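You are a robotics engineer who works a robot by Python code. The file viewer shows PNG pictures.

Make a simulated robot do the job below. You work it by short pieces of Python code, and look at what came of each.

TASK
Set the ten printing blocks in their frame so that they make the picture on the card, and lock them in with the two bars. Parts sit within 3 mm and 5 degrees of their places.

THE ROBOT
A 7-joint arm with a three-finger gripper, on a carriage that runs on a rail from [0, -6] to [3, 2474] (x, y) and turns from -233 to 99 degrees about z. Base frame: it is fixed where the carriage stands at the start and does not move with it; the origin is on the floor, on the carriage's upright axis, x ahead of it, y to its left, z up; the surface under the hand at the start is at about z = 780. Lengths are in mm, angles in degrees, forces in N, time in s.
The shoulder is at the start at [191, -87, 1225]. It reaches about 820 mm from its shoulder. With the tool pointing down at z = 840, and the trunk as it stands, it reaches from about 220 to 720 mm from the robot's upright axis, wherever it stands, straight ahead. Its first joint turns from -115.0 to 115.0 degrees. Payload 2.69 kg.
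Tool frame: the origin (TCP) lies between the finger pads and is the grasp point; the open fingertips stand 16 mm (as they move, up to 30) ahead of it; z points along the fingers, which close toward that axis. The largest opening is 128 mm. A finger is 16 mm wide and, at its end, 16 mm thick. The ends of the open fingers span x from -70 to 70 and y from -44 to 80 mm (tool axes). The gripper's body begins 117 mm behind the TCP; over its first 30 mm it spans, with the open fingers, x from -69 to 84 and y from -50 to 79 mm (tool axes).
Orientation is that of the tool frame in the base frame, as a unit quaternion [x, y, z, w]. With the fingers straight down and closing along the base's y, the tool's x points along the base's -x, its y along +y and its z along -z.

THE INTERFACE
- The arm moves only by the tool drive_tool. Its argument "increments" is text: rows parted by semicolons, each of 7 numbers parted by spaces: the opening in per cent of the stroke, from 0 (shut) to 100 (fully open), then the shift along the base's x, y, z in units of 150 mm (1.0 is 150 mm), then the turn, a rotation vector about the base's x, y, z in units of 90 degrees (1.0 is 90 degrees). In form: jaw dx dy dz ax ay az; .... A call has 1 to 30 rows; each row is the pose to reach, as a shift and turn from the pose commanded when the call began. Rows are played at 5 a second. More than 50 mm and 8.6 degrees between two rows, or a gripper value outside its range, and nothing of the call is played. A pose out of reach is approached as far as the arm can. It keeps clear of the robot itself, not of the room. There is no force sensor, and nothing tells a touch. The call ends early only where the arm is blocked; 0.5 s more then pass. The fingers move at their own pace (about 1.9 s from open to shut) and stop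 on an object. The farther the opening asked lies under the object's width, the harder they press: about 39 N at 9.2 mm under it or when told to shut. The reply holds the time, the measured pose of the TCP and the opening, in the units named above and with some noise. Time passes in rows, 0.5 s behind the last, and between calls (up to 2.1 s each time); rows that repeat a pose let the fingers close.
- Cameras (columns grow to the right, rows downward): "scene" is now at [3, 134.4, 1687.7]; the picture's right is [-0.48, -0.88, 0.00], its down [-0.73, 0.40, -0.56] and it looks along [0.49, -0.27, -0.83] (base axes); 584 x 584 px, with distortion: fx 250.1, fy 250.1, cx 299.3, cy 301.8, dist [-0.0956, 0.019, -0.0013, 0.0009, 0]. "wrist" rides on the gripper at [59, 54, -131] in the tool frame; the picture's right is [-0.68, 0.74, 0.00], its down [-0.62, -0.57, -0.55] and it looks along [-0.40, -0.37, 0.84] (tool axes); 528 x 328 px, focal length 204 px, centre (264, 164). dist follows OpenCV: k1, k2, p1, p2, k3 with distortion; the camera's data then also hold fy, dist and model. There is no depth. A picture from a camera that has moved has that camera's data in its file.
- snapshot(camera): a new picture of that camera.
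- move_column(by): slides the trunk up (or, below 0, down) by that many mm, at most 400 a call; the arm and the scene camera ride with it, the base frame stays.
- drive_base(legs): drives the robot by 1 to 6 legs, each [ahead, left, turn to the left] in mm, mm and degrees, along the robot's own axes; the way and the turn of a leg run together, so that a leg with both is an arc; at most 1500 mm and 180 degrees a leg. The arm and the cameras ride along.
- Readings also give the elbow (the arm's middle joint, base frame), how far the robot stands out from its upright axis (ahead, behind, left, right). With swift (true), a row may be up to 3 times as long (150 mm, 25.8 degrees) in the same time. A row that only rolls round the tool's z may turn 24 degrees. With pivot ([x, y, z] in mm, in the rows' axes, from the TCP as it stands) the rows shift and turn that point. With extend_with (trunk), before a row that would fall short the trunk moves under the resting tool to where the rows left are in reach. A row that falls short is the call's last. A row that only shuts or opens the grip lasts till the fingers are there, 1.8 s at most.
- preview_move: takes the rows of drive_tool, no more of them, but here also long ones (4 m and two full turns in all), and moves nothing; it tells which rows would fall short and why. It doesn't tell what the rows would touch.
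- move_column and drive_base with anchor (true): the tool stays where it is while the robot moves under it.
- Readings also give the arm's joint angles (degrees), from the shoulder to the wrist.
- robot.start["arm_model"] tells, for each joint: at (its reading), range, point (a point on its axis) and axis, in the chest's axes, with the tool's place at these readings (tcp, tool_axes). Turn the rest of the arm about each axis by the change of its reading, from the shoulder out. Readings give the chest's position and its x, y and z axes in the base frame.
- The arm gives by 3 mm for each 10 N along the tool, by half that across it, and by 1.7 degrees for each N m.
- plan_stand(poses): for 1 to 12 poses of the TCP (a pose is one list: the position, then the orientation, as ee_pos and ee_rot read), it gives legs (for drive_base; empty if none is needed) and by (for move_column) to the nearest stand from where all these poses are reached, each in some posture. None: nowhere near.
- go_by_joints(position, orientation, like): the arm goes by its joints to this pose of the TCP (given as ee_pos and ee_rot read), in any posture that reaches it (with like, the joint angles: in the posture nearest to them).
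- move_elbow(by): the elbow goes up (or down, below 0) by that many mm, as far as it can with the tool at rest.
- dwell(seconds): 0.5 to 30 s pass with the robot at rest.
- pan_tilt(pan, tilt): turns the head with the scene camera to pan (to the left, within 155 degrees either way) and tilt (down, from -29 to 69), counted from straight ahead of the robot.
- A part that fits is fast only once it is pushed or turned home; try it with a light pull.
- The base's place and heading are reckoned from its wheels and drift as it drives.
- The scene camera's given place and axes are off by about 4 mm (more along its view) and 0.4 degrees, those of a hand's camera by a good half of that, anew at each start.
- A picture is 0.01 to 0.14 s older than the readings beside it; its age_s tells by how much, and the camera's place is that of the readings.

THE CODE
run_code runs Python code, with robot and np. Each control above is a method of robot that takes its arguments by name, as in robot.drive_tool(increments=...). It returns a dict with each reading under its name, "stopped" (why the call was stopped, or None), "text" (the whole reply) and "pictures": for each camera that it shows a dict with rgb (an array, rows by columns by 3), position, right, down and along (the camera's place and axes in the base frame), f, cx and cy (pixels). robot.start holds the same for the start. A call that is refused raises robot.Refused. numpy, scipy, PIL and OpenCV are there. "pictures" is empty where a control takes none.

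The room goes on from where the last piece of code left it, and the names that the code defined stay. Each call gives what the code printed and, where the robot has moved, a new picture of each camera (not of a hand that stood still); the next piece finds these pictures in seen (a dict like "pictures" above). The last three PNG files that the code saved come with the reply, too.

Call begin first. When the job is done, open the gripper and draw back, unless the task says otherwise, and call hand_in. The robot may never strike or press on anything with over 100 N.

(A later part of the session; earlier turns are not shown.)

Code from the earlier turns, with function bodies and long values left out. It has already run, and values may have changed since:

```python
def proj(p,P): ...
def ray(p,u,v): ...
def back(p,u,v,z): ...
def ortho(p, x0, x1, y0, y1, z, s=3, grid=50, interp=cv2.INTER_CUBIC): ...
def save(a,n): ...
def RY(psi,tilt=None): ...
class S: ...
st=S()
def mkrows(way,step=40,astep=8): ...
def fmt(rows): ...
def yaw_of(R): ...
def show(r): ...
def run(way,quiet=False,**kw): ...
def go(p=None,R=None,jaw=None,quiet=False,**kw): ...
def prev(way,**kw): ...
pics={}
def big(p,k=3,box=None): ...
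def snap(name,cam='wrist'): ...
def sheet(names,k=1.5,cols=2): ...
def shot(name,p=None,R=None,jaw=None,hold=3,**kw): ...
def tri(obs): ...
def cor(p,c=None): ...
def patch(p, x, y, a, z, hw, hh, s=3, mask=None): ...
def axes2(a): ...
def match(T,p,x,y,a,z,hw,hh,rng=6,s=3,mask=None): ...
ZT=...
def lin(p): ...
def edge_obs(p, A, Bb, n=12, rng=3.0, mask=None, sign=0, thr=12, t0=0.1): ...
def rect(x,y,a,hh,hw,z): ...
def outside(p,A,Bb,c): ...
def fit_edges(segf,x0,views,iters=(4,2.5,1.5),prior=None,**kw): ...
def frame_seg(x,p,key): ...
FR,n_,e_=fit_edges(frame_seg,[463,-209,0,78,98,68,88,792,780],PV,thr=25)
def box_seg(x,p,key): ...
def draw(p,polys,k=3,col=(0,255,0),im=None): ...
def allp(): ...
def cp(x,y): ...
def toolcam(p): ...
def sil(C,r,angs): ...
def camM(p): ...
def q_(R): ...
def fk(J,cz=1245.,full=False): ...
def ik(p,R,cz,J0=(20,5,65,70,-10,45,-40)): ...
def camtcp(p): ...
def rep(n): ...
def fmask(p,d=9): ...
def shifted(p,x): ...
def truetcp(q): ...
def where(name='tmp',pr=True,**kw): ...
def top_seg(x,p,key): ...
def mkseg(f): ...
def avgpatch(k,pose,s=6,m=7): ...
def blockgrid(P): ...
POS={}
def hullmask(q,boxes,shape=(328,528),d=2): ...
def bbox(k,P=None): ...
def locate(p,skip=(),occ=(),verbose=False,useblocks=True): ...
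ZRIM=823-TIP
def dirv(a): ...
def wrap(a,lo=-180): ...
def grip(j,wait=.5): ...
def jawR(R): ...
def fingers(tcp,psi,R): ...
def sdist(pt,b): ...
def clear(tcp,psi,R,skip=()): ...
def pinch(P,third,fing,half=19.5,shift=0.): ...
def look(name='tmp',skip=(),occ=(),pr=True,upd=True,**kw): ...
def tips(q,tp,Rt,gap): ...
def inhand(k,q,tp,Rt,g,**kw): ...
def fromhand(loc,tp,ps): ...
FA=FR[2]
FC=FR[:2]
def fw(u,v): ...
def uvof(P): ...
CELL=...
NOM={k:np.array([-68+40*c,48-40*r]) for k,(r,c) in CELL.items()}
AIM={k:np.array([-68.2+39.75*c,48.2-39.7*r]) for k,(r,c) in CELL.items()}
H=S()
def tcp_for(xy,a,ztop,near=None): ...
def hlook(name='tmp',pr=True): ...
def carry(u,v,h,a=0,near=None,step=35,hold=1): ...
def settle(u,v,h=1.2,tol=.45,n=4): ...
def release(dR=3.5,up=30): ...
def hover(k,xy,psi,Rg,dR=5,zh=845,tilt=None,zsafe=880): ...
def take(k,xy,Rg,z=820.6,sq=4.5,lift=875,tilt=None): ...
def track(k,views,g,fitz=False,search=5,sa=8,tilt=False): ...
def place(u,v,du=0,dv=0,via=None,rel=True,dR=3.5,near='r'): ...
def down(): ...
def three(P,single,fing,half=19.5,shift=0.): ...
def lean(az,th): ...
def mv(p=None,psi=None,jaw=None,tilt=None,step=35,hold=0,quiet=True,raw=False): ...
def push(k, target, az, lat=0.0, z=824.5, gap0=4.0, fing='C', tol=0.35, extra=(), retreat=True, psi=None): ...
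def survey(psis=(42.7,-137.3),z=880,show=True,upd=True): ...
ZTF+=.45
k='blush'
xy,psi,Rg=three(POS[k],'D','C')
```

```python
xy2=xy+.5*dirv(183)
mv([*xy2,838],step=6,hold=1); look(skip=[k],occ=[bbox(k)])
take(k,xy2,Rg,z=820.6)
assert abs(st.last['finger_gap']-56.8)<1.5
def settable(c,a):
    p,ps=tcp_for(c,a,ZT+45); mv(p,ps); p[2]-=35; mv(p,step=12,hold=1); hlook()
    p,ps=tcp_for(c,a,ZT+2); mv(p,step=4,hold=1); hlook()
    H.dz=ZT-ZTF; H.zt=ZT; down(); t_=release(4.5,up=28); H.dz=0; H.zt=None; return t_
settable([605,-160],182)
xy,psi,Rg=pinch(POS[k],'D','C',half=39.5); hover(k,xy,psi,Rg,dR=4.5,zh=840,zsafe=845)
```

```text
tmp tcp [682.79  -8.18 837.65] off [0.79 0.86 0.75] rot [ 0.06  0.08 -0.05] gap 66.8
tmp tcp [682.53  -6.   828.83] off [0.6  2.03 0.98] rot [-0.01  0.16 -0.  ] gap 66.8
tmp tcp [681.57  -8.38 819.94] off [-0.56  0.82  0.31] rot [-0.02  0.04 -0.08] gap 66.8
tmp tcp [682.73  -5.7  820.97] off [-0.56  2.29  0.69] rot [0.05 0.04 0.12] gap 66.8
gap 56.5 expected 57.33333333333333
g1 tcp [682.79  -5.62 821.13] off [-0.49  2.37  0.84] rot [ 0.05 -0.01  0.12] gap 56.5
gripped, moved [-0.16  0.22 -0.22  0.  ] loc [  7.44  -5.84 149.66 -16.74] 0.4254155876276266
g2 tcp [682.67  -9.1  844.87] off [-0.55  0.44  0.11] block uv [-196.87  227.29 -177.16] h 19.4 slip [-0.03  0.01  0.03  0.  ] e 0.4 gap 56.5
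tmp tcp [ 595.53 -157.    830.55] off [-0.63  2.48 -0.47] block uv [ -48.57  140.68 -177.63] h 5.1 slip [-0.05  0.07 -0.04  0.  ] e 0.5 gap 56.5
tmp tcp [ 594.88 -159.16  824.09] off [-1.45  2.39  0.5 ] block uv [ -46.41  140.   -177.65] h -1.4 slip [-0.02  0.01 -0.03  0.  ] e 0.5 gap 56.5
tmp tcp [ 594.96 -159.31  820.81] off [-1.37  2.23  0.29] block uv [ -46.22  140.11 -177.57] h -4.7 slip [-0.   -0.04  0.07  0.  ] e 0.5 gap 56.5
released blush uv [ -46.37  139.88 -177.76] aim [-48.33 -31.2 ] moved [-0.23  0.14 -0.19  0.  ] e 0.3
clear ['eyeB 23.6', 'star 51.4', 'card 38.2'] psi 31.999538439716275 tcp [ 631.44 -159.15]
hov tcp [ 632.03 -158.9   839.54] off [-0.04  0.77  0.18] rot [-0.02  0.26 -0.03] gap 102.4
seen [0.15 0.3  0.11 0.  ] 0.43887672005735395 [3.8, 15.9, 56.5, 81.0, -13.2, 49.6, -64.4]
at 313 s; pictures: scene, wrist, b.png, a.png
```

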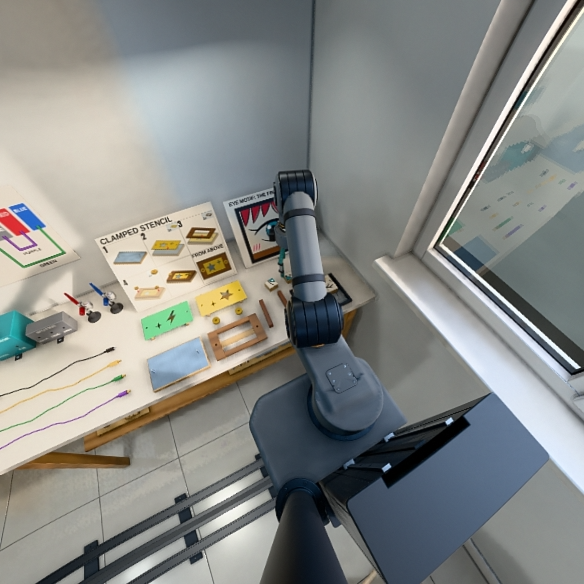

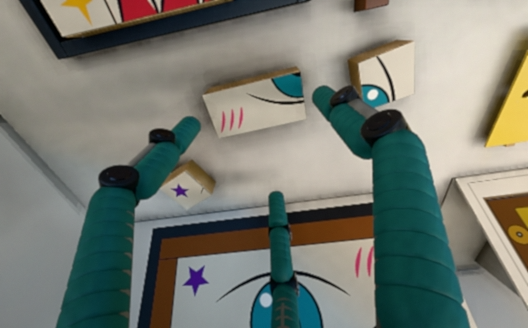

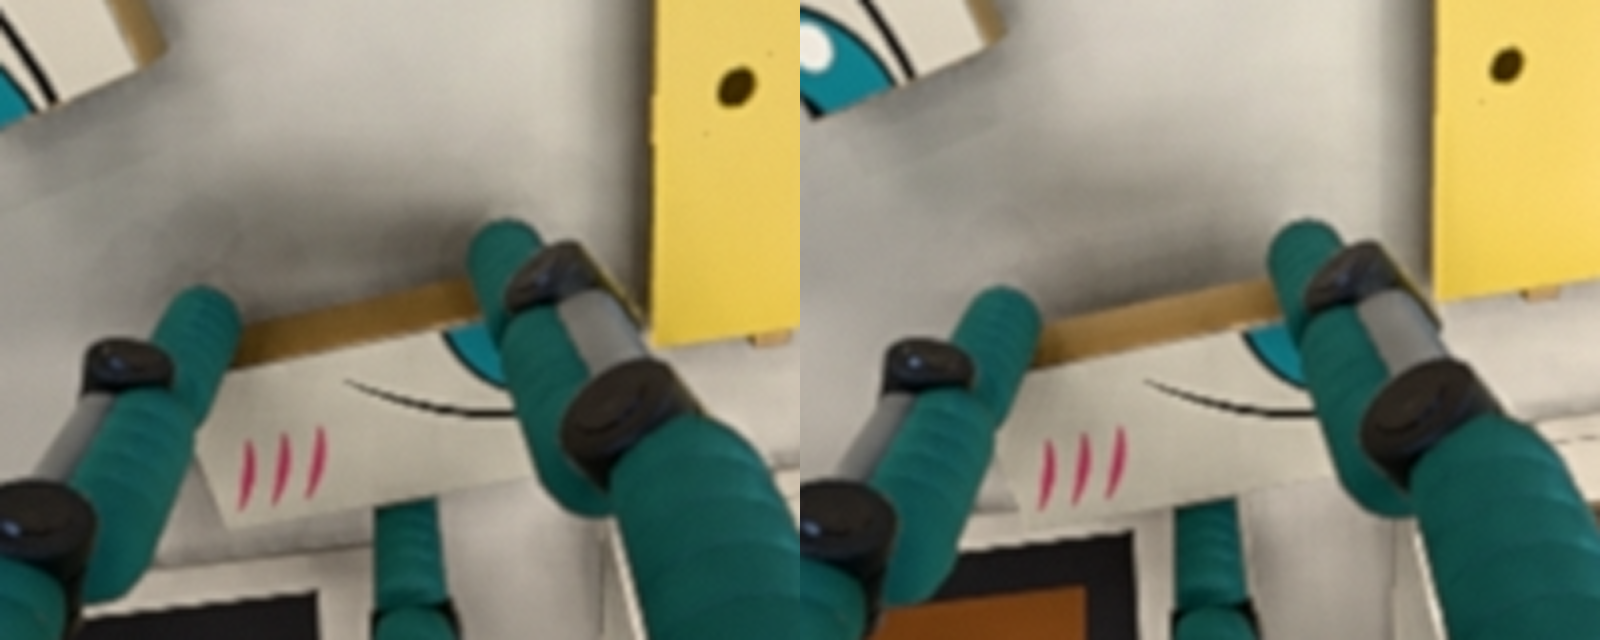

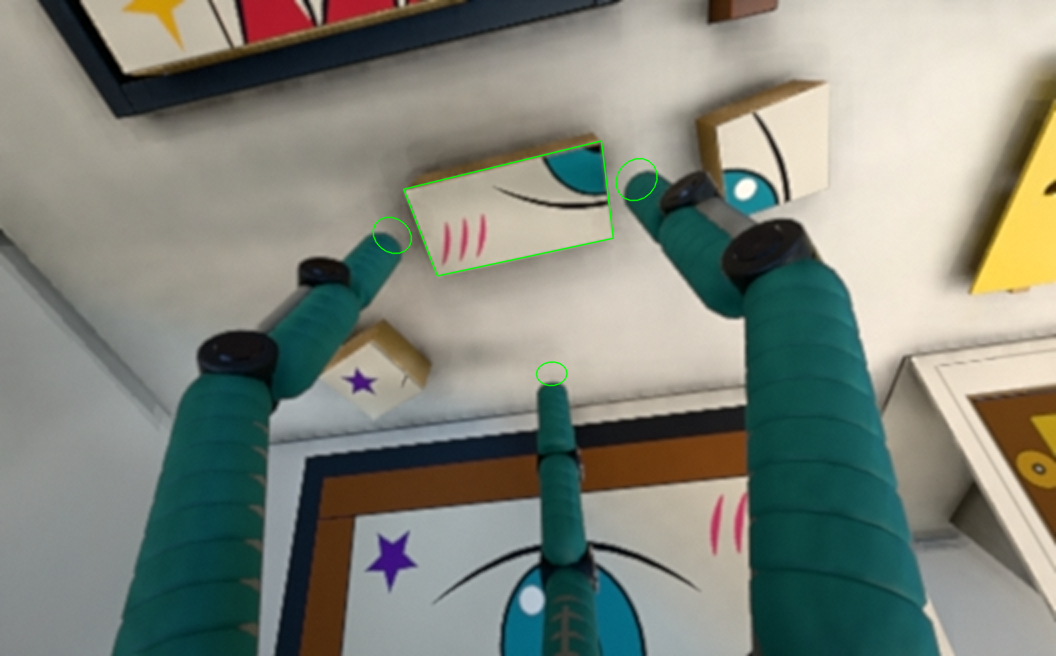

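```python
take(k,xy,Rg,z=816.0)
assert abs(st.last['finger_gap']-93.7)<2
u,v=AIM[k]; place(u,v+.1,4,-5,via=[480,-160],dR=3)
save(big(pics['rel'],2),'a.png')
```

```text
tmp tcp [ 630.82 -158.82  823.49] off [-0.66  1.1  -0.33] rot [ 0.01  0.34 -0.  ] gap 102.4
tmp tcp [ 632.35 -159.54  816.56] off [0.25 0.71 0.22] rot [ 0.    0.26 -0.01] gap 102.4
gap 93.8 expected 93.69655114602888
g1 tcp [ 632.13 -159.52  816.9 ] off [0.03 0.72 0.57] rot [ 0.    0.25 -0.  ] gap 93.8
gripped, moved [ 0.57 -0.89 -0.21  0.  ] loc [-24.12  13.34 149.79 -12.51] 0.5294514395656403
g2 tcp [ 630.95 -158.91  841.67] off [-0.46  0.96  1.24] block uv [ -46.14  139.31 -178.03] h 20.4 slip [ 0.06  0.02 -0.07  0.  ] e 0.6 gap 93.8
psi -149.95868457019284 clear ['eyeR 10.8', 'lashL 14.4', 'long 80.8']
tmp tcp [ 399.92 -162.55  870.6 ] off [-1.06  0.3   0.59] block uv [-43.74 -36.62   0.42] h 49.3 slip [-0.07  0.03  0.28  0.  ] e 0.4 gap 93.8
tmp tcp [ 400.57 -161.16  848.67] off [-0.93  0.91  0.01] block uv [-44.95 -35.99   0.12] h 27.4 slip [ 0.01 -0.01  0.1   0.  ] e 0.4 gap 93.8
tmp tcp [ 401.28 -161.72  833.77] off [-0.1   0.92 -0.47] block uv [-44.39 -35.27   0.1 ] h 12.5 slip [-0.   -0.   -0.01  0.  ] e 0.4 gap 93.8
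tmp tcp [ 401.98 -160.06  824.09] off [-0.07  1.4  -0.63] block uv [-45.81 -34.59  -0.36] h 2.8 slip [0.02 0.01 0.03 0.  ] e 0.4 gap 93.8
tmp tcp [ 405.18 -157.9   823.89] off [-0.36  1.23  0.81] block uv [-48.21 -31.38   0.11] h 2.6 slip [-0.02 -0.01  0.02  0.  ] e 0.4 gap 93.8
tmp tcp [ 405.23 -158.07  821.11] off [-0.32  1.06  0.76] block uv [-48.05 -31.35   0.13] h -0.1 slip [-0.   -0.02  0.04  0.  ] e 0.4 gap 93.8
released blush uv [-47.94 -31.22   0.07] aim [-48.33 -31.2 ] moved [ 0.13 -0.11 -0.06  0.  ] e 0.4
at 330 s; pictures: scene, wrist, b.png, a.png
```

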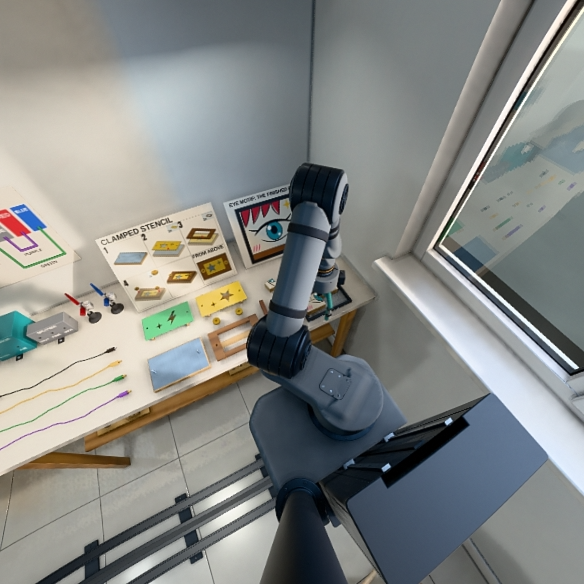

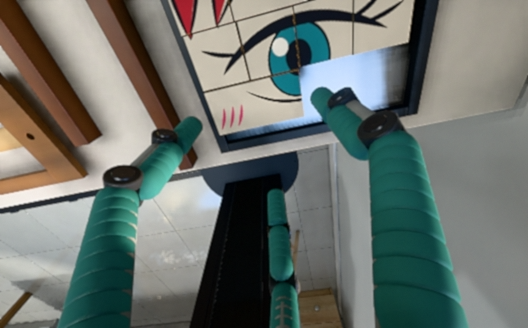

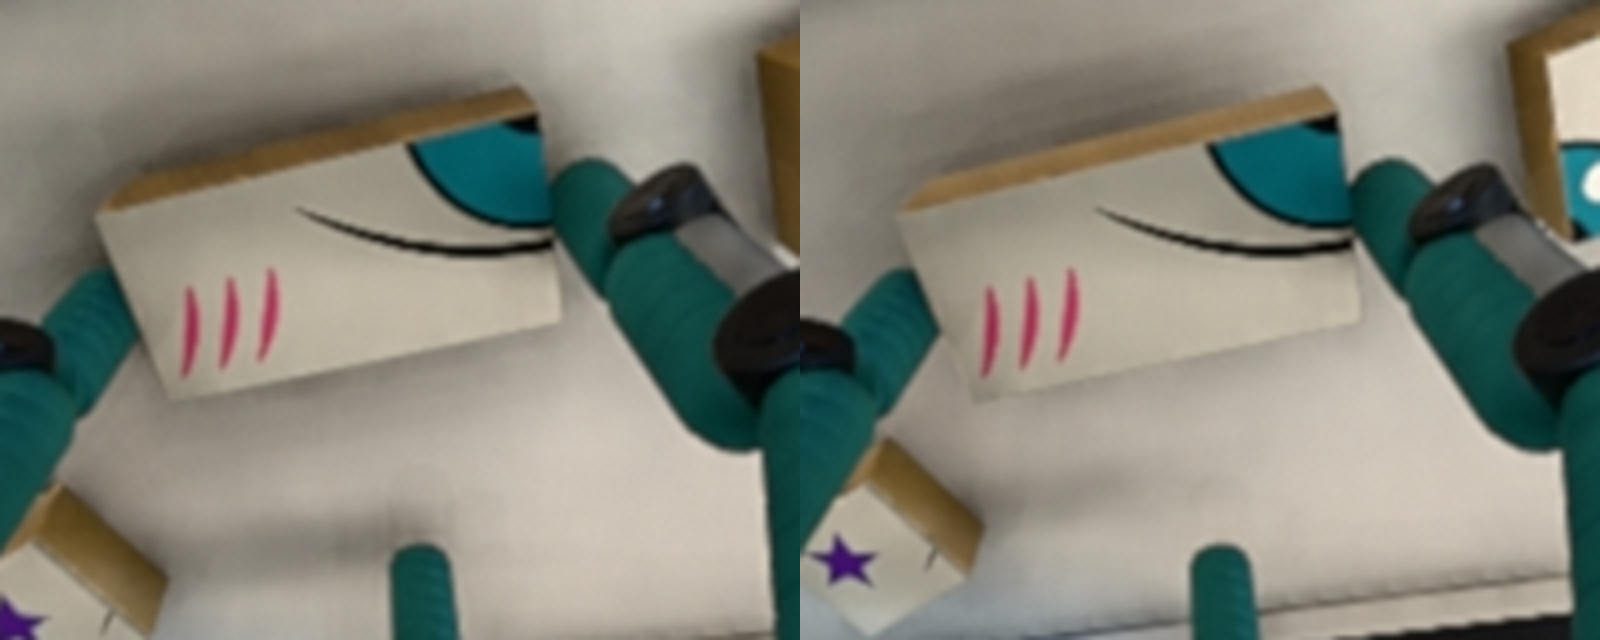

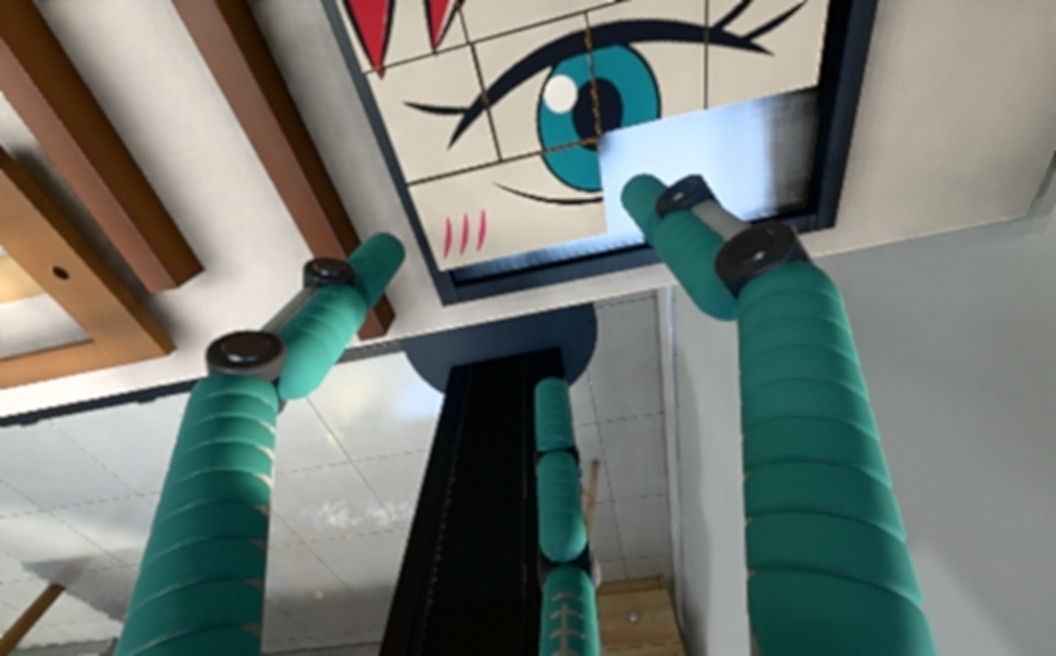

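```python
k='eyeB'; xy,psi,Rg=pinch(POS[k],'D','C'); hover(k,xy,psi,Rg,dR=4)
```

```text
clear ['long 8.0', 'long 69.2', 'short 36.3'] psi 130.5 tcp [598.52 -40.94]
hov tcp [597.3  -41.81 845.79] off [-1.31  0.1   1.22] rot [-0.19  0.33 -0.08] gap 55.7
seen [ 0.01 -0.08 -0.12  0.  ] 0.3950061157173286 [0.2, 5.8, 47.9, 101.9, -9.4, 35.4, -145.1]
at 340 s; pictures: scene, wrist, a.png
```

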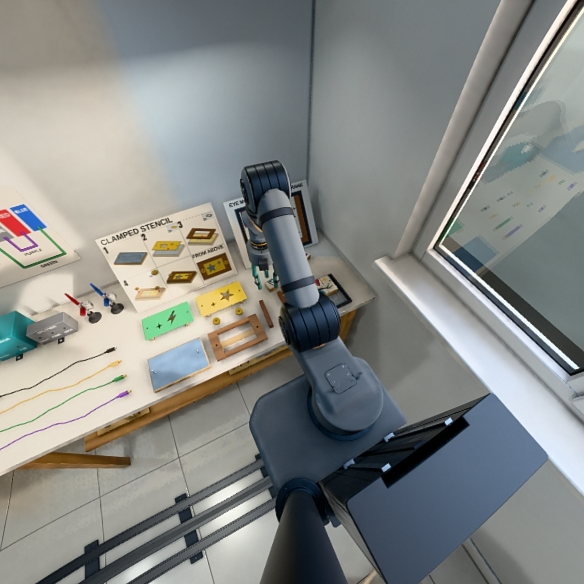

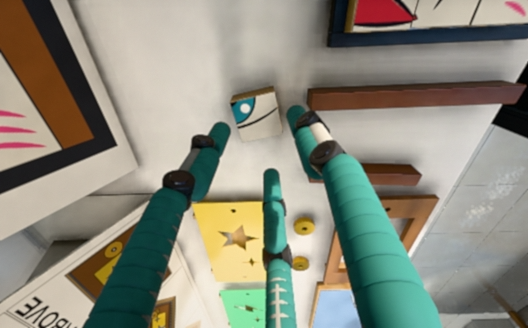

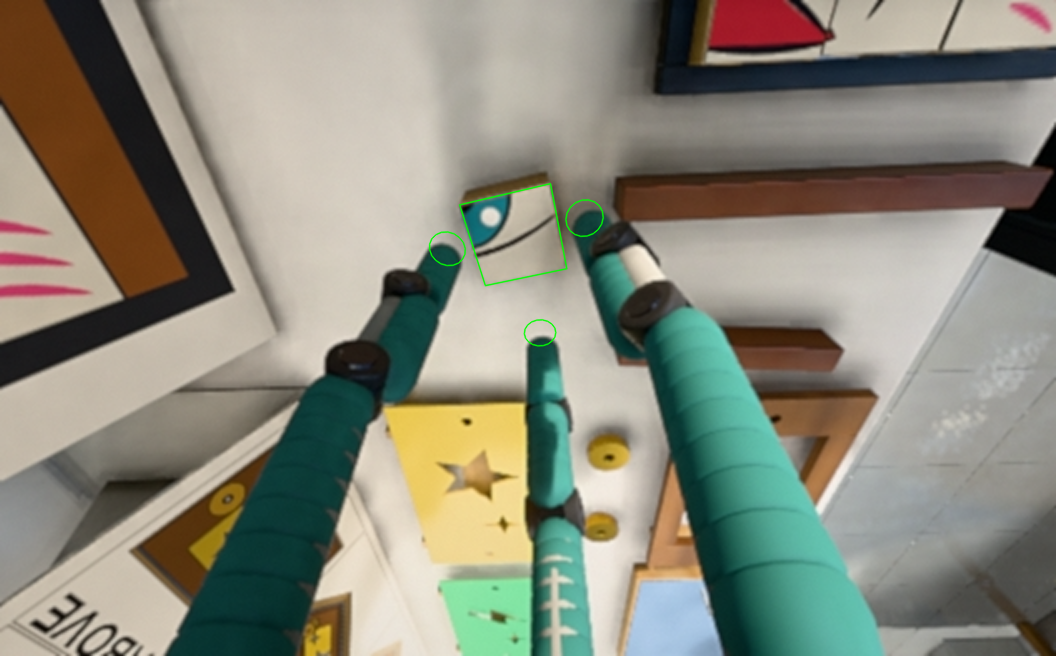

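```python
take(k,xy,Rg,z=820.8)
assert abs(st.last['finger_gap']-47.6)<1.5
u,v=AIM[k]; place(u+24,v-.1,1,-5,via=[500,-170],dR=3)
push(k,AIM[k],90,lat=3.5)
save(big(pics['p2'],2),'a.png')
```

```text
tmp tcp [598.67 -40.9  827.84] off [-1.16  0.14  0.27] rot [-0.17  0.17 -0.18] gap 55.7
tmp tcp [598.38 -41.03 821.07] off [-1.3   0.06  0.54] rot [-0.23  0.17 -0.1 ] gap 55.7
gap 47.5 expected 47.50852961085883
g1 tcp [598.28 -41.46 821.09] off [-1.4  -0.37  0.55] rot [-0.24  0.2  -0.09] gap 47.5
gripped, moved [-0.54  0.22  0.15  0.  ] loc [-13.     7.67 150.24 -16.7 ] 0.5157216751389533
g2 tcp [599.24 -40.09 845.91] off [-0.68  0.48  0.66] block uv [-151.54  137.27  -79.14] h 20.5 slip [ 0.02 -0.02 -0.08  0.  ] e 0.5 gap 47.5
psi -150.40411490134906 clear ['lashR 10.2', 'blush 5.5', 'blush 45.0']
tmp tcp [ 411.78 -240.6   875.93] off [-1.34  1.69  1.15] block uv [ 35.19 -36.84   0.98] h 50.5 slip [-0.04  0.18  0.83  0.  ] e 0.6 gap 47.5
tmp tcp [ 412.48 -242.05  852.42] off [-1.18  1.09  0.13] block uv [ 36.85 -36.18  -0.21] h 27.0 slip [ 0.01 -0.07 -0.18  0.  ] e 0.6 gap 47.5
tmp tcp [ 413.62 -241.7   839.28] off [0.07 0.94 0.98] block uv [ 36.5  -35.03  -0.16] h 13.8 slip [-0.01  0.01  0.04  0.  ] e 0.6 gap 47.5
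tmp tcp [ 413.52 -241.65  827.21] off [-0.26  0.53 -0.25] block uv [ 36.41 -35.16  -0.32] h 1.8 slip [ 0.01 -0.05 -0.15  0.  ] e 0.6 gap 47.5
tmp tcp [ 417.27 -240.13  827.05] off [-0.38  1.04  0.17] block uv [ 34.75 -31.4    0.16] h 1.6 slip [-0.01  0.01 -0.03  0.  ] e 0.6 gap 47.5
tmp tcp [ 417.3  -240.07  827.14] off [-0.44  1.61  0.68] block uv [ 34.67 -31.37   0.25] h 1.7 slip [-0.01 -0.02  0.09  0.  ] e 0.6 gap 47.5
tmp tcp [ 416.84 -241.01  825.89] off [-0.98  1.25 -0.07] block uv [ 35.55 -31.86   0.17] h 0.5 slip [ 0.01 -0.05 -0.14  0.  ] e 0.6 gap 47.5
tmp tcp [ 416.84 -241.07  827.01] off [-1.54  0.89  0.3 ] block uv [ 35.82 -31.83  -0.26] h 1.6 slip [-0.    0.06  0.13  0.  ] e 0.6 gap 47.5
tmp tcp [ 417.21 -240.21  825.63] off [-1.17  1.75  0.6 ] block uv [ 34.9  -31.49  -0.26] h 0.2 slip [-0.   -0.06  0.02  0.  ] e 0.6 gap 47.5
released eyeB uv [ 34.85 -30.97  -0.51] aim [ 11.3 -31.2] moved [ 0.51  0.05 -0.26  0.  ] e 0.5
push eyeB by 23.6 psi -60.23841109921966 ['lashR 3.5', 'eyeB 4.2', 'lashR 20.4']
p0 tcp [ 428.67 -278.63  825.39] off [-0.69  2.03  0.93] rot [ 0.09 -0.21 -0.03] gap 12.4
  uv [ 13.05 -30.89  -0.34] rem 1.75 finger gap -0.32 z 824.2 off [-0.05  2.1   0.59] e 0.4
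  uv [ 11.9  -31.03  -0.14] rem 0.60 finger gap -0.28 z 824.1 off [0.28 1.56 0.17] e 0.4
  uv [ 11.86 -31.61  -0.45] rem 0.56 finger gap -0.31 z 825.1 off [-0.3   1.13  0.79] e 0.4
after eyeB [ 11.86 -31.58  -0.25] aim [ 11.3 -31.2] e 0.4
at 372 s; pictures: scene, wrist, b.png, a.png
```

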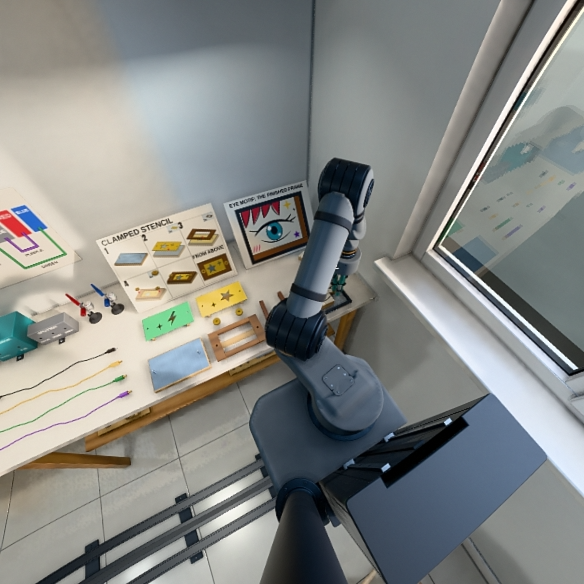

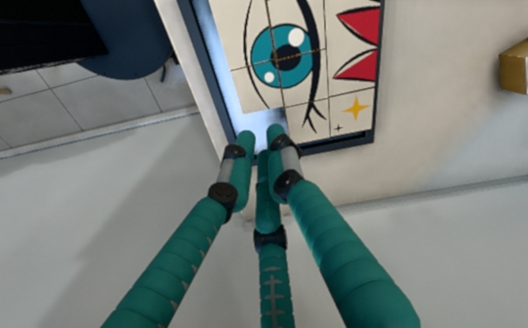

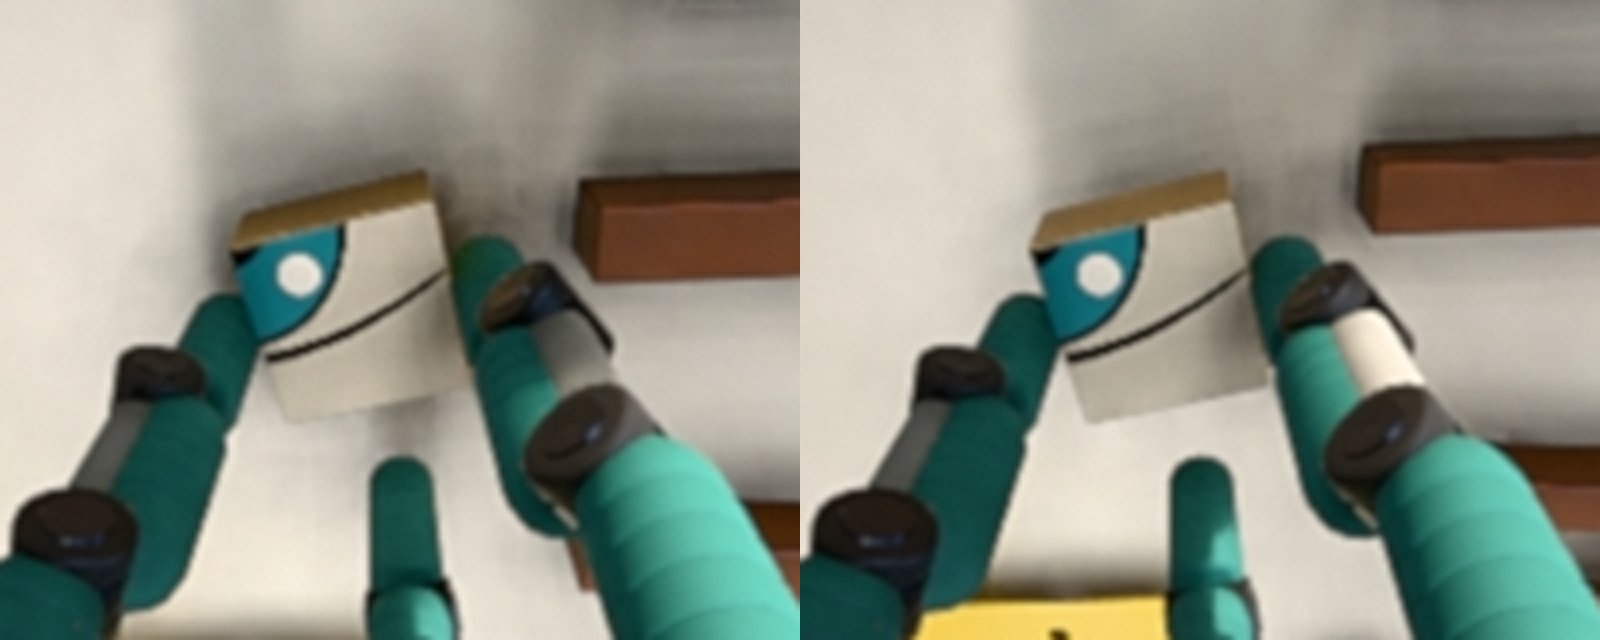

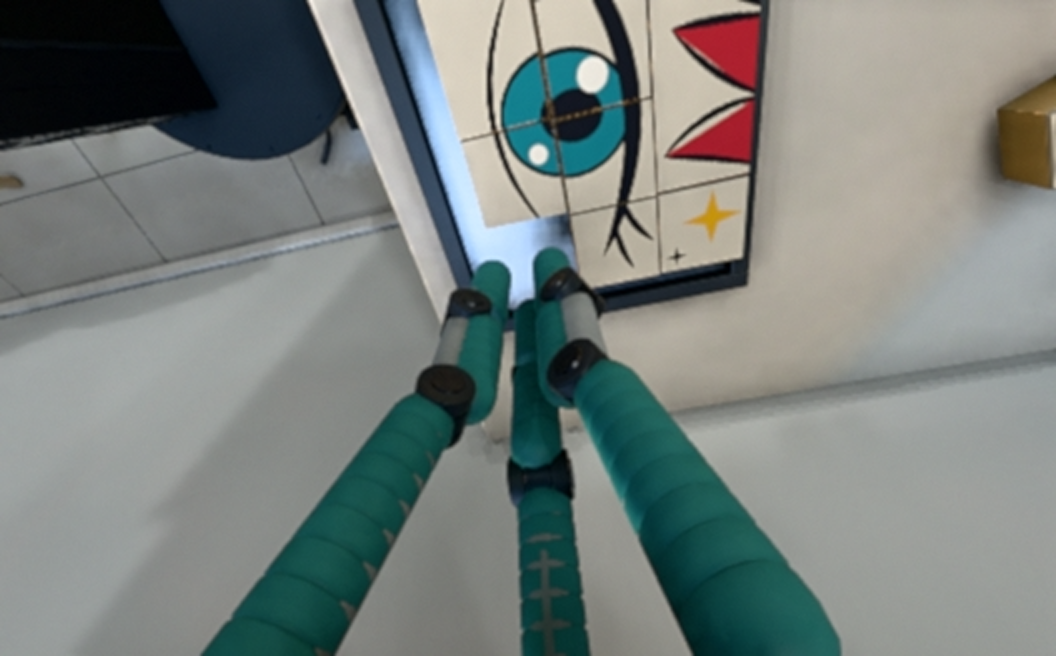

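```python
k='star'; xy,psi,Rg=pinch(POS[k],'D','C',shift=12.3); hover(k,xy,psi,Rg,dR=4); print(st.last['stands out'])
take(k,xy,Rg,z=820.8,sq=5.5)
print(st.last['finger_gap'], 'pinch shift', np.linalg.norm(H.loc[:2])-H.R/2)
```

```text
clear ['card 46.0', 'card 71.5', 'spark 82.4'] psi -125.59315609966447 tcp [ 653.97 -264.5 ]
hov tcp [ 654.68 -266.47  845.45] off [0.05 0.1  0.9 ] rot [-0.17 -0.07  0.2 ] gap 55.9
seen [-0.03 -0.12  0.02  0.  ] 0.41091285800187394 [4.6, 25.4, 71.8, 45.7, -20.7, 73.6, 75.1]
[757.0, 219.0, 2684.0, 338.0]
tmp tcp [ 652.56 -263.68  828.64] off [-1.36  0.92  0.74] rot [-0.15 -0.    0.13] gap 55.9
tmp tcp [ 653.66 -264.72  820.12] off [-1.68  0.7   0.06] rot [-0.17 -0.07  0.2 ] gap 55.9
gap 47.6 expected 47.50852961085883
g1 tcp [ 653.8  -264.55  820.32] off [-1.53  0.87  0.27] rot [-0.15 -0.1   0.19] gap 47.6
gripped, moved [-1.2  -0.32  0.34  0.  ] loc [-23.53  13.49 150.16 -15.94] 0.4301392724243385
g2 tcp [ 654.13 -264.04  846.73] off [-1.37  1.34  1.2 ] block uv [ 45.89 214.97  25.03] h 22.1 slip [ 0.02 -0.01  0.03  0.  ] e 0.4 gap 47.6
47.6 pinch shift 11.200482105314899
at 380 s; pictures: scene, wrist, a.png, b.png
```

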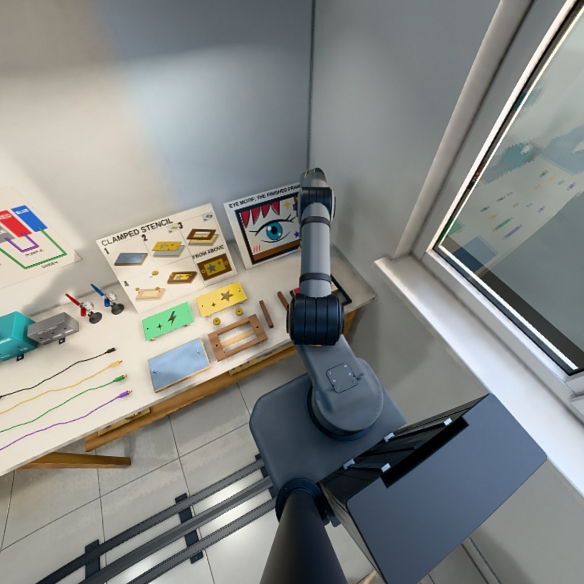

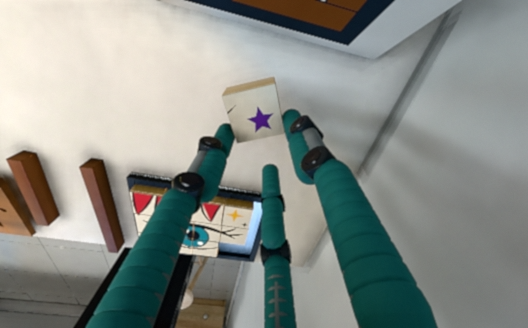

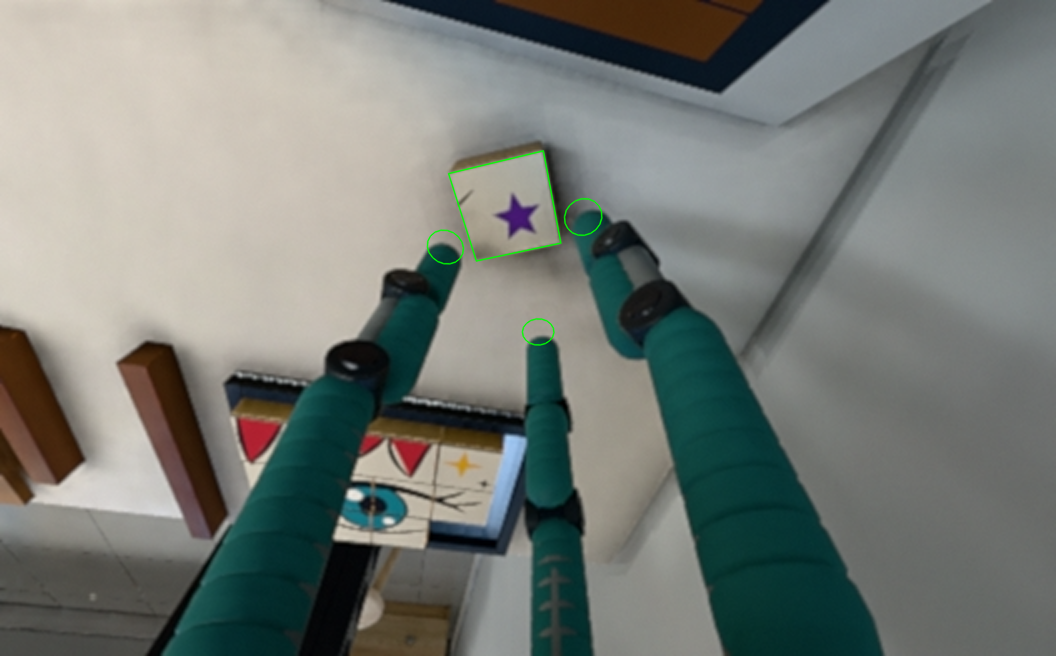

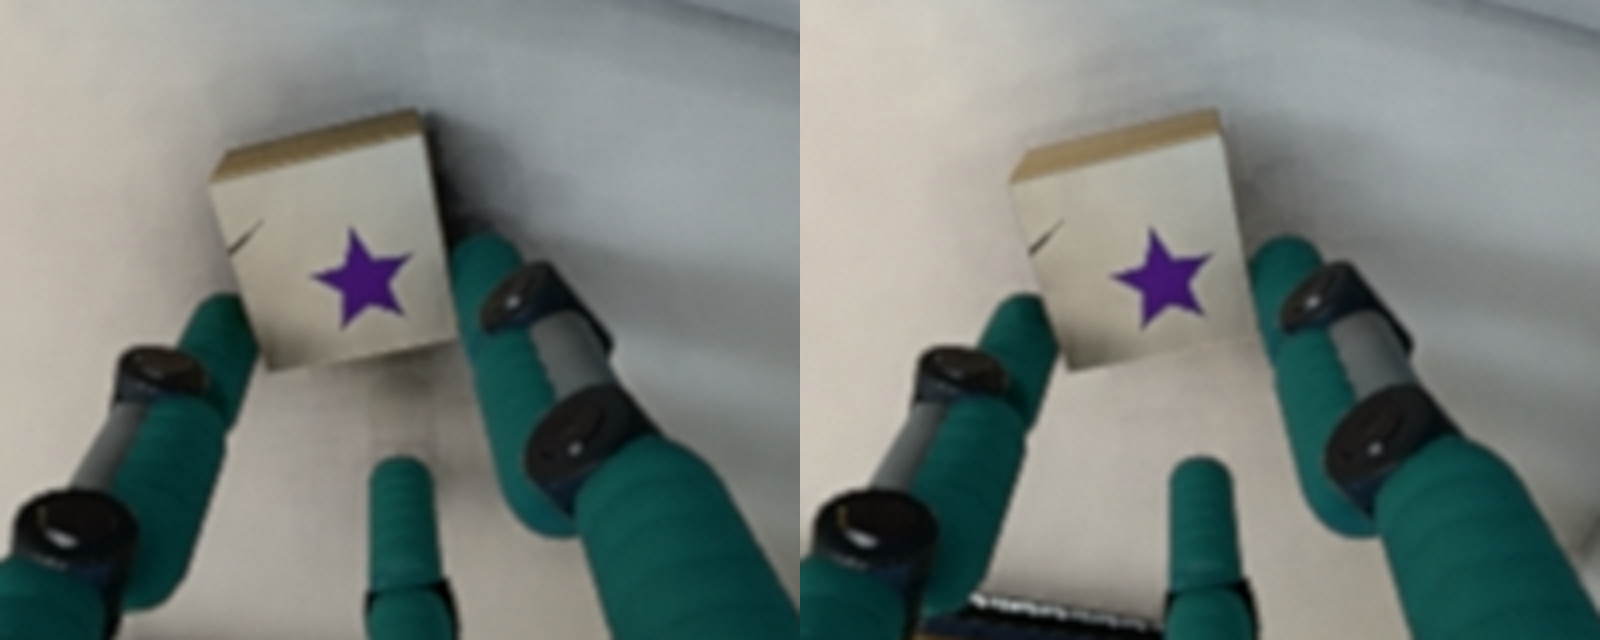

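```python
carry(30,-40,50,near='r'); print(st.last['stands out'],st.last['ee_pos'],st.last['elbow'],st.last['joint angles'])
ex=st.last['stands out'][3]+st.last['ee_pos'][1]; assert ex+275<356
carry(66.5,-46.5,50); hlook(); print(st.last['stands out'],st.last['joint angles'])
carry(66.5,-46.5,28,step=12); hlook(); carry(66.5,-46.5,15,step=7); t_=hlook('h1')
for uv_ in((66.5,-46.5),(67.5,-47.5)):
    print(clear(tcp_for(fw(*uv_),FA,ZTF)[0],st.psi,H.R,skip=[k]),clear(tcp_for(fw(*uv_),FA,ZTF)[0],st.psi,H.R+2,skip=[k]))
save(draw(pics['h1']['loc'],[rect(*FR[:3],68.5,88.5,ZRIM)]),'a.png')
```

```text
[503.0, 219.0, 2684.0, 307.0] [397.7, -238.2, 873.1] [319.7, -111.6, 1331.8] [-27.6, 84.9, 42.2, 106.7, -9.1, 36.1, 83.9]
tmp tcp [ 390.02 -273.02  873.21] off [-1.44  0.4  -0.26] block uv [ 67.43 -46.49  -0.4 ] h 48.5 slip [-0.1  -0.05 -0.22  0.  ] e 0.4 gap 47.6
[495.0, 219.0, 2684.0, 343.0] [-22.3, 83.3, 43.8, 102.9, -9.7, 38.7, 79.4]
tmp tcp [ 390.13 -272.91  852.07] off [-1.32 -0.23 -0.86] block uv [ 67.28 -46.37  -0.34] h 27.4 slip [-0.04 -0.05  0.12  0.  ] e 0.4 gap 47.6
h1 tcp [ 390.63 -271.56  840.11] off [-0.69  0.49 -0.42] block uv [ 65.72 -45.89   0.11] h 15.4 slip [ 0.04  0.02 -0.08  0.  ] e 0.4 gap 47.6
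['lashR 43.9', 'eyeB 2.3', 'eyeB 56.9'] ['lashR 43.7', 'eyeB 0.4', 'eyeB 58.6']
['lashR 45.2', 'eyeB 3.7', 'eyeB 58.3'] ['lashR 45.1', 'eyeB 1.8', 'eyeB 60.0']
at 385 s; pictures: scene, wrist, a.png
```

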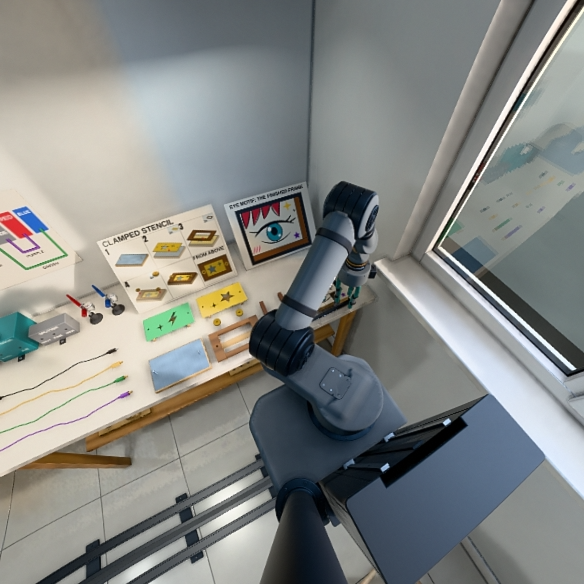

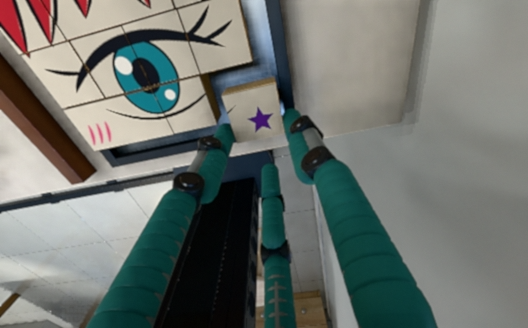

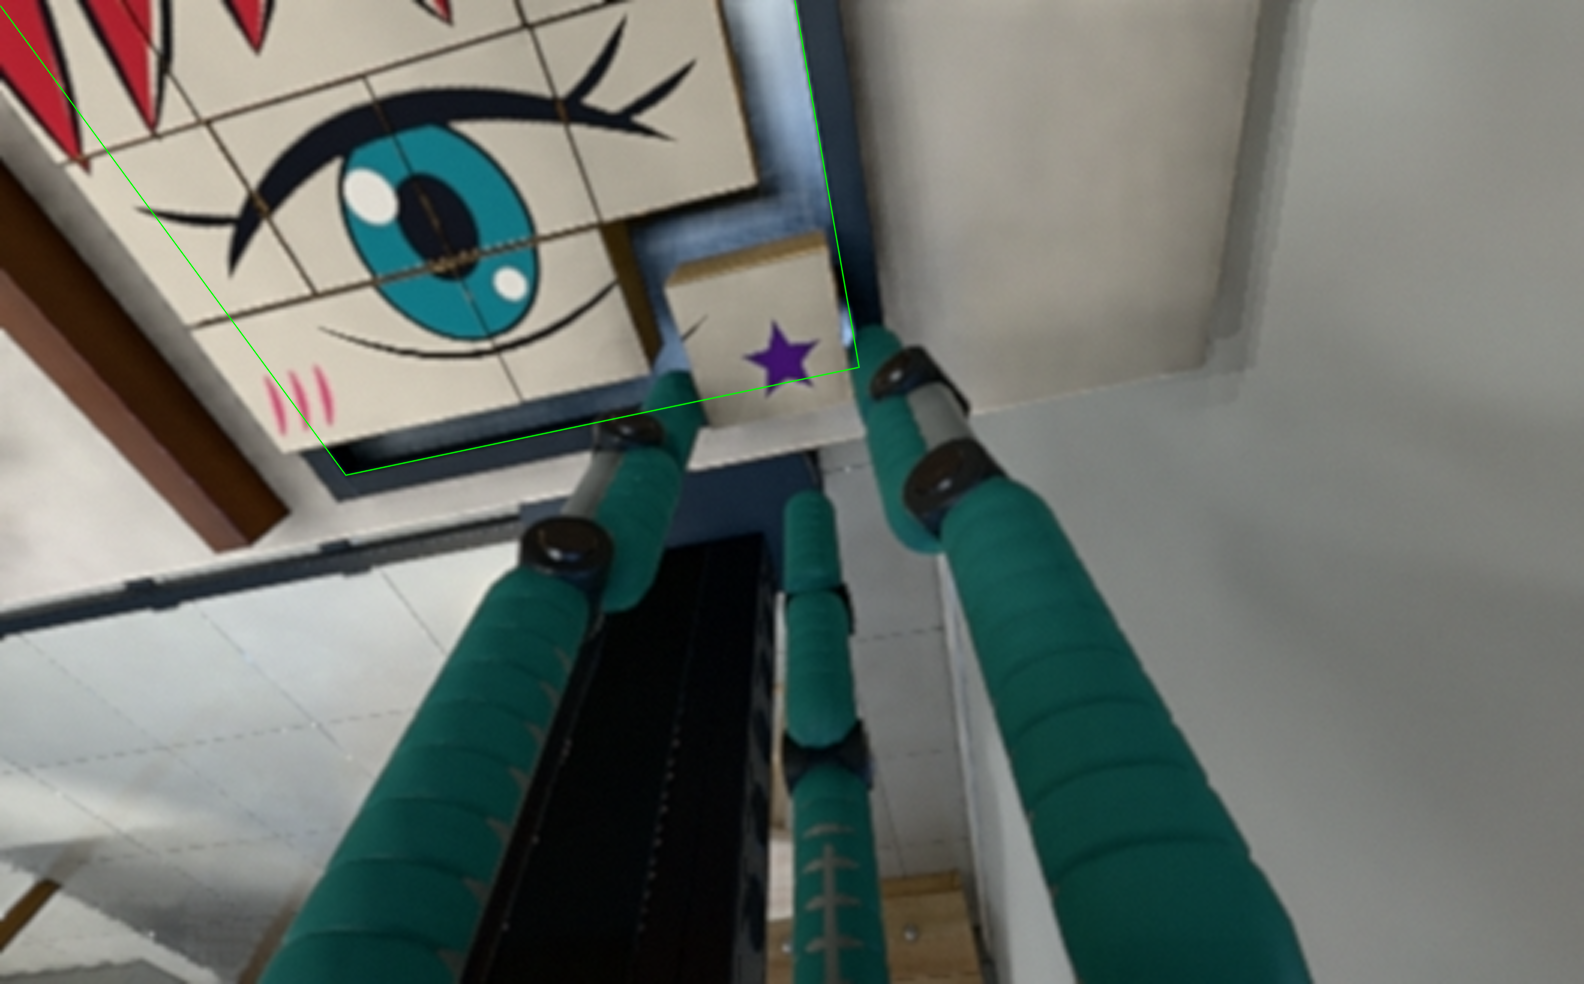

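```python
for h in(11.5,8,4):
    carry(66.5,-46.5,h,step=3); t_=hlook(); assert abs(t_[3]-ZTF-h)<2
settle(67.4,-47.4,tol=.6,n=3); down(); release(2.2)
save(big(pics['rel'],2),'a.png')
```

```text
tmp tcp [ 390.39 -272.69  837.04] off [-0.32  0.08  0.44] block uv [ 66.85 -46.14   0.07] h 12.4 slip [ 0.   -0.01 -0.02  0.  ] e 0.4 gap 47.6
tmp tcp [ 389.37 -271.94  831.85] off [-0.97  0.45 -0.38] block uv [ 66.08 -47.11   0.02] h 7.2 slip [-0.06 -0.01 -0.01  0.  ] e 0.4 gap 47.6
tmp tcp [ 389.53 -272.12  828.93] off [-1.43  0.68 -0.13] block uv [ 66.24 -46.97   0.1 ] h 4.3 slip [ 0.01 -0.01  0.05  0.  ] e 0.4 gap 47.6
tmp tcp [ 390.58 -272.67  825.79] off [ 0.06  1.24 -0.22] block uv [ 66.81 -45.94   0.07] h 1.1 slip [ 0.04  0.01 -0.04  0.  ] e 0.4 gap 47.6
tmp tcp [ 387.98 -273.65  825.82] off [-1.08  0.81 -0.27] block uv [ 67.77 -48.51   0.13] h 1.1 slip [-0.01  0.02 -0.04  0.  ] e 0.4 gap 47.6
tmp tcp [ 389.14 -273.03  825.56] off [-1.03  1.   -0.58] block uv [ 67.14 -47.37   0.22] h 0.9 slip [-0.   -0.04  0.15  0.  ] e 0.4 gap 47.6
tmp tcp [ 390.02 -273.6   825.73] off [-0.15  0.43  0.58] block uv [ 67.73 -46.48   0.17] h 1.1 slip [ 0.    0.03 -0.06  0.  ] e 0.4 gap 47.6
released star uv [ 68.1  -46.16  -0.35] aim [ 51.05 -31.2 ] moved [ 0.32 -0.38 -0.53  0.  ] e 0.4
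at 392 s; pictures: scene, wrist, a.png
```

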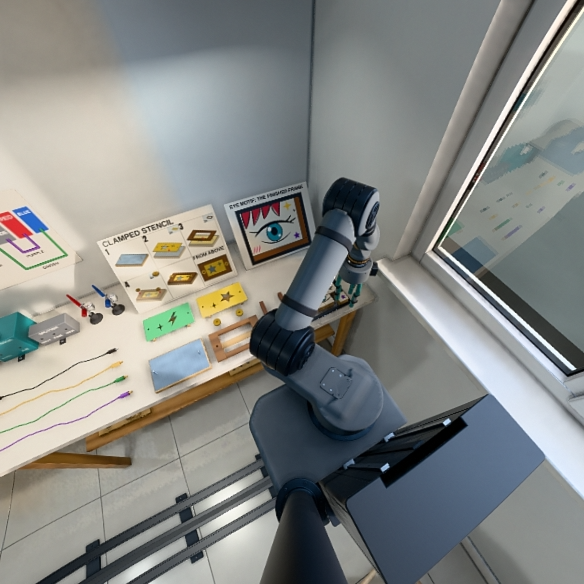

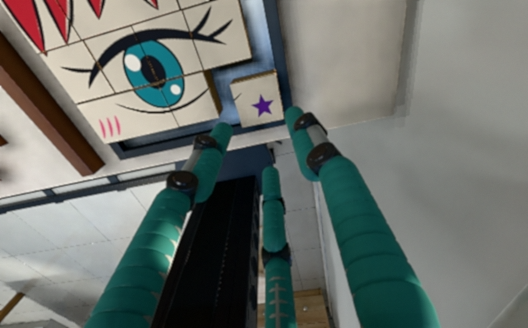

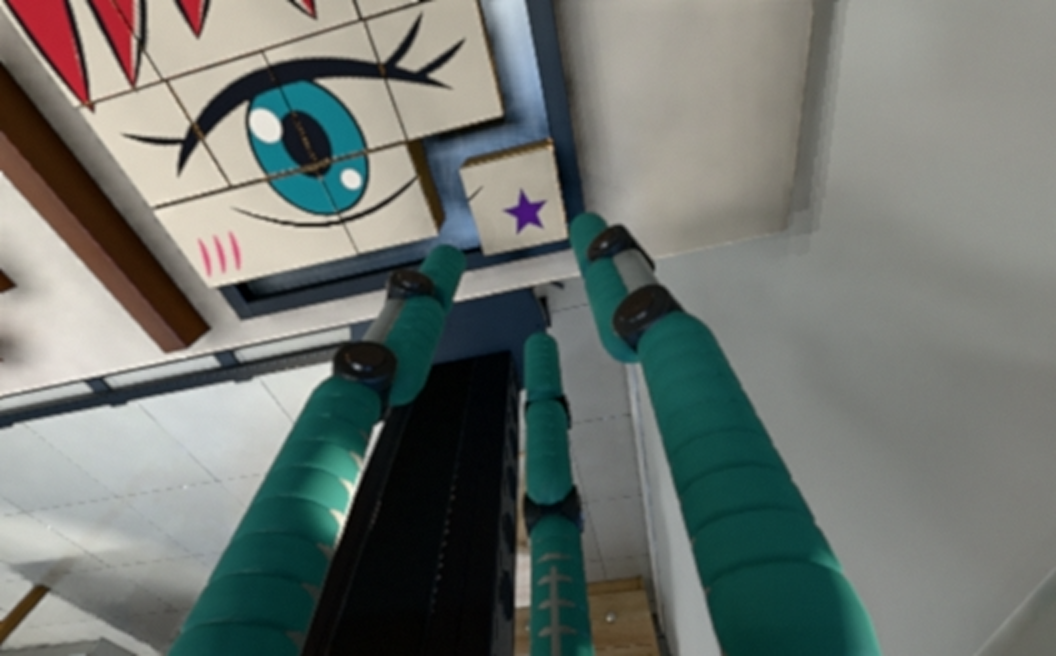

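```python
push('star',AIM['star']+[0,-.1],0)
H.tl=(90+60.24,6.)
mv([432,-285,862],-60.24); print(st.last['stands out'],st.last['ee_pos'],st.last['elbow'])
```

```text
push star by 14.9 psi -150.23841109921963 ['star 4.0', 'star 4.1', 'star 25.1']
p0 tcp [ 378.46 -273.41  824.67] off [-0.88  0.43 -0.1 ] rot [ 0.08 -0.13  0.11] gap 12.4
  uv [ 67.19 -32.86   0.22] rem 1.56 finger gap 0.05 z 825.3 off [-0.98  1.55  0.74] e 0.4
  uv [ 67.5  -31.26   0.12] rem -0.04 finger gap 0.13 z 823.9 off [-0.92  1.44  0.18] e 0.4
after star [ 67.61 -31.24   0.21] aim [ 51.05 -31.2 ] e 0.3
[503.0, 218.0, 2684.0, 340.0] [433.5, -284.4, 863.2] [344.1, -136.6, 1326.7]
at 403 s; pictures: scene, wrist
```

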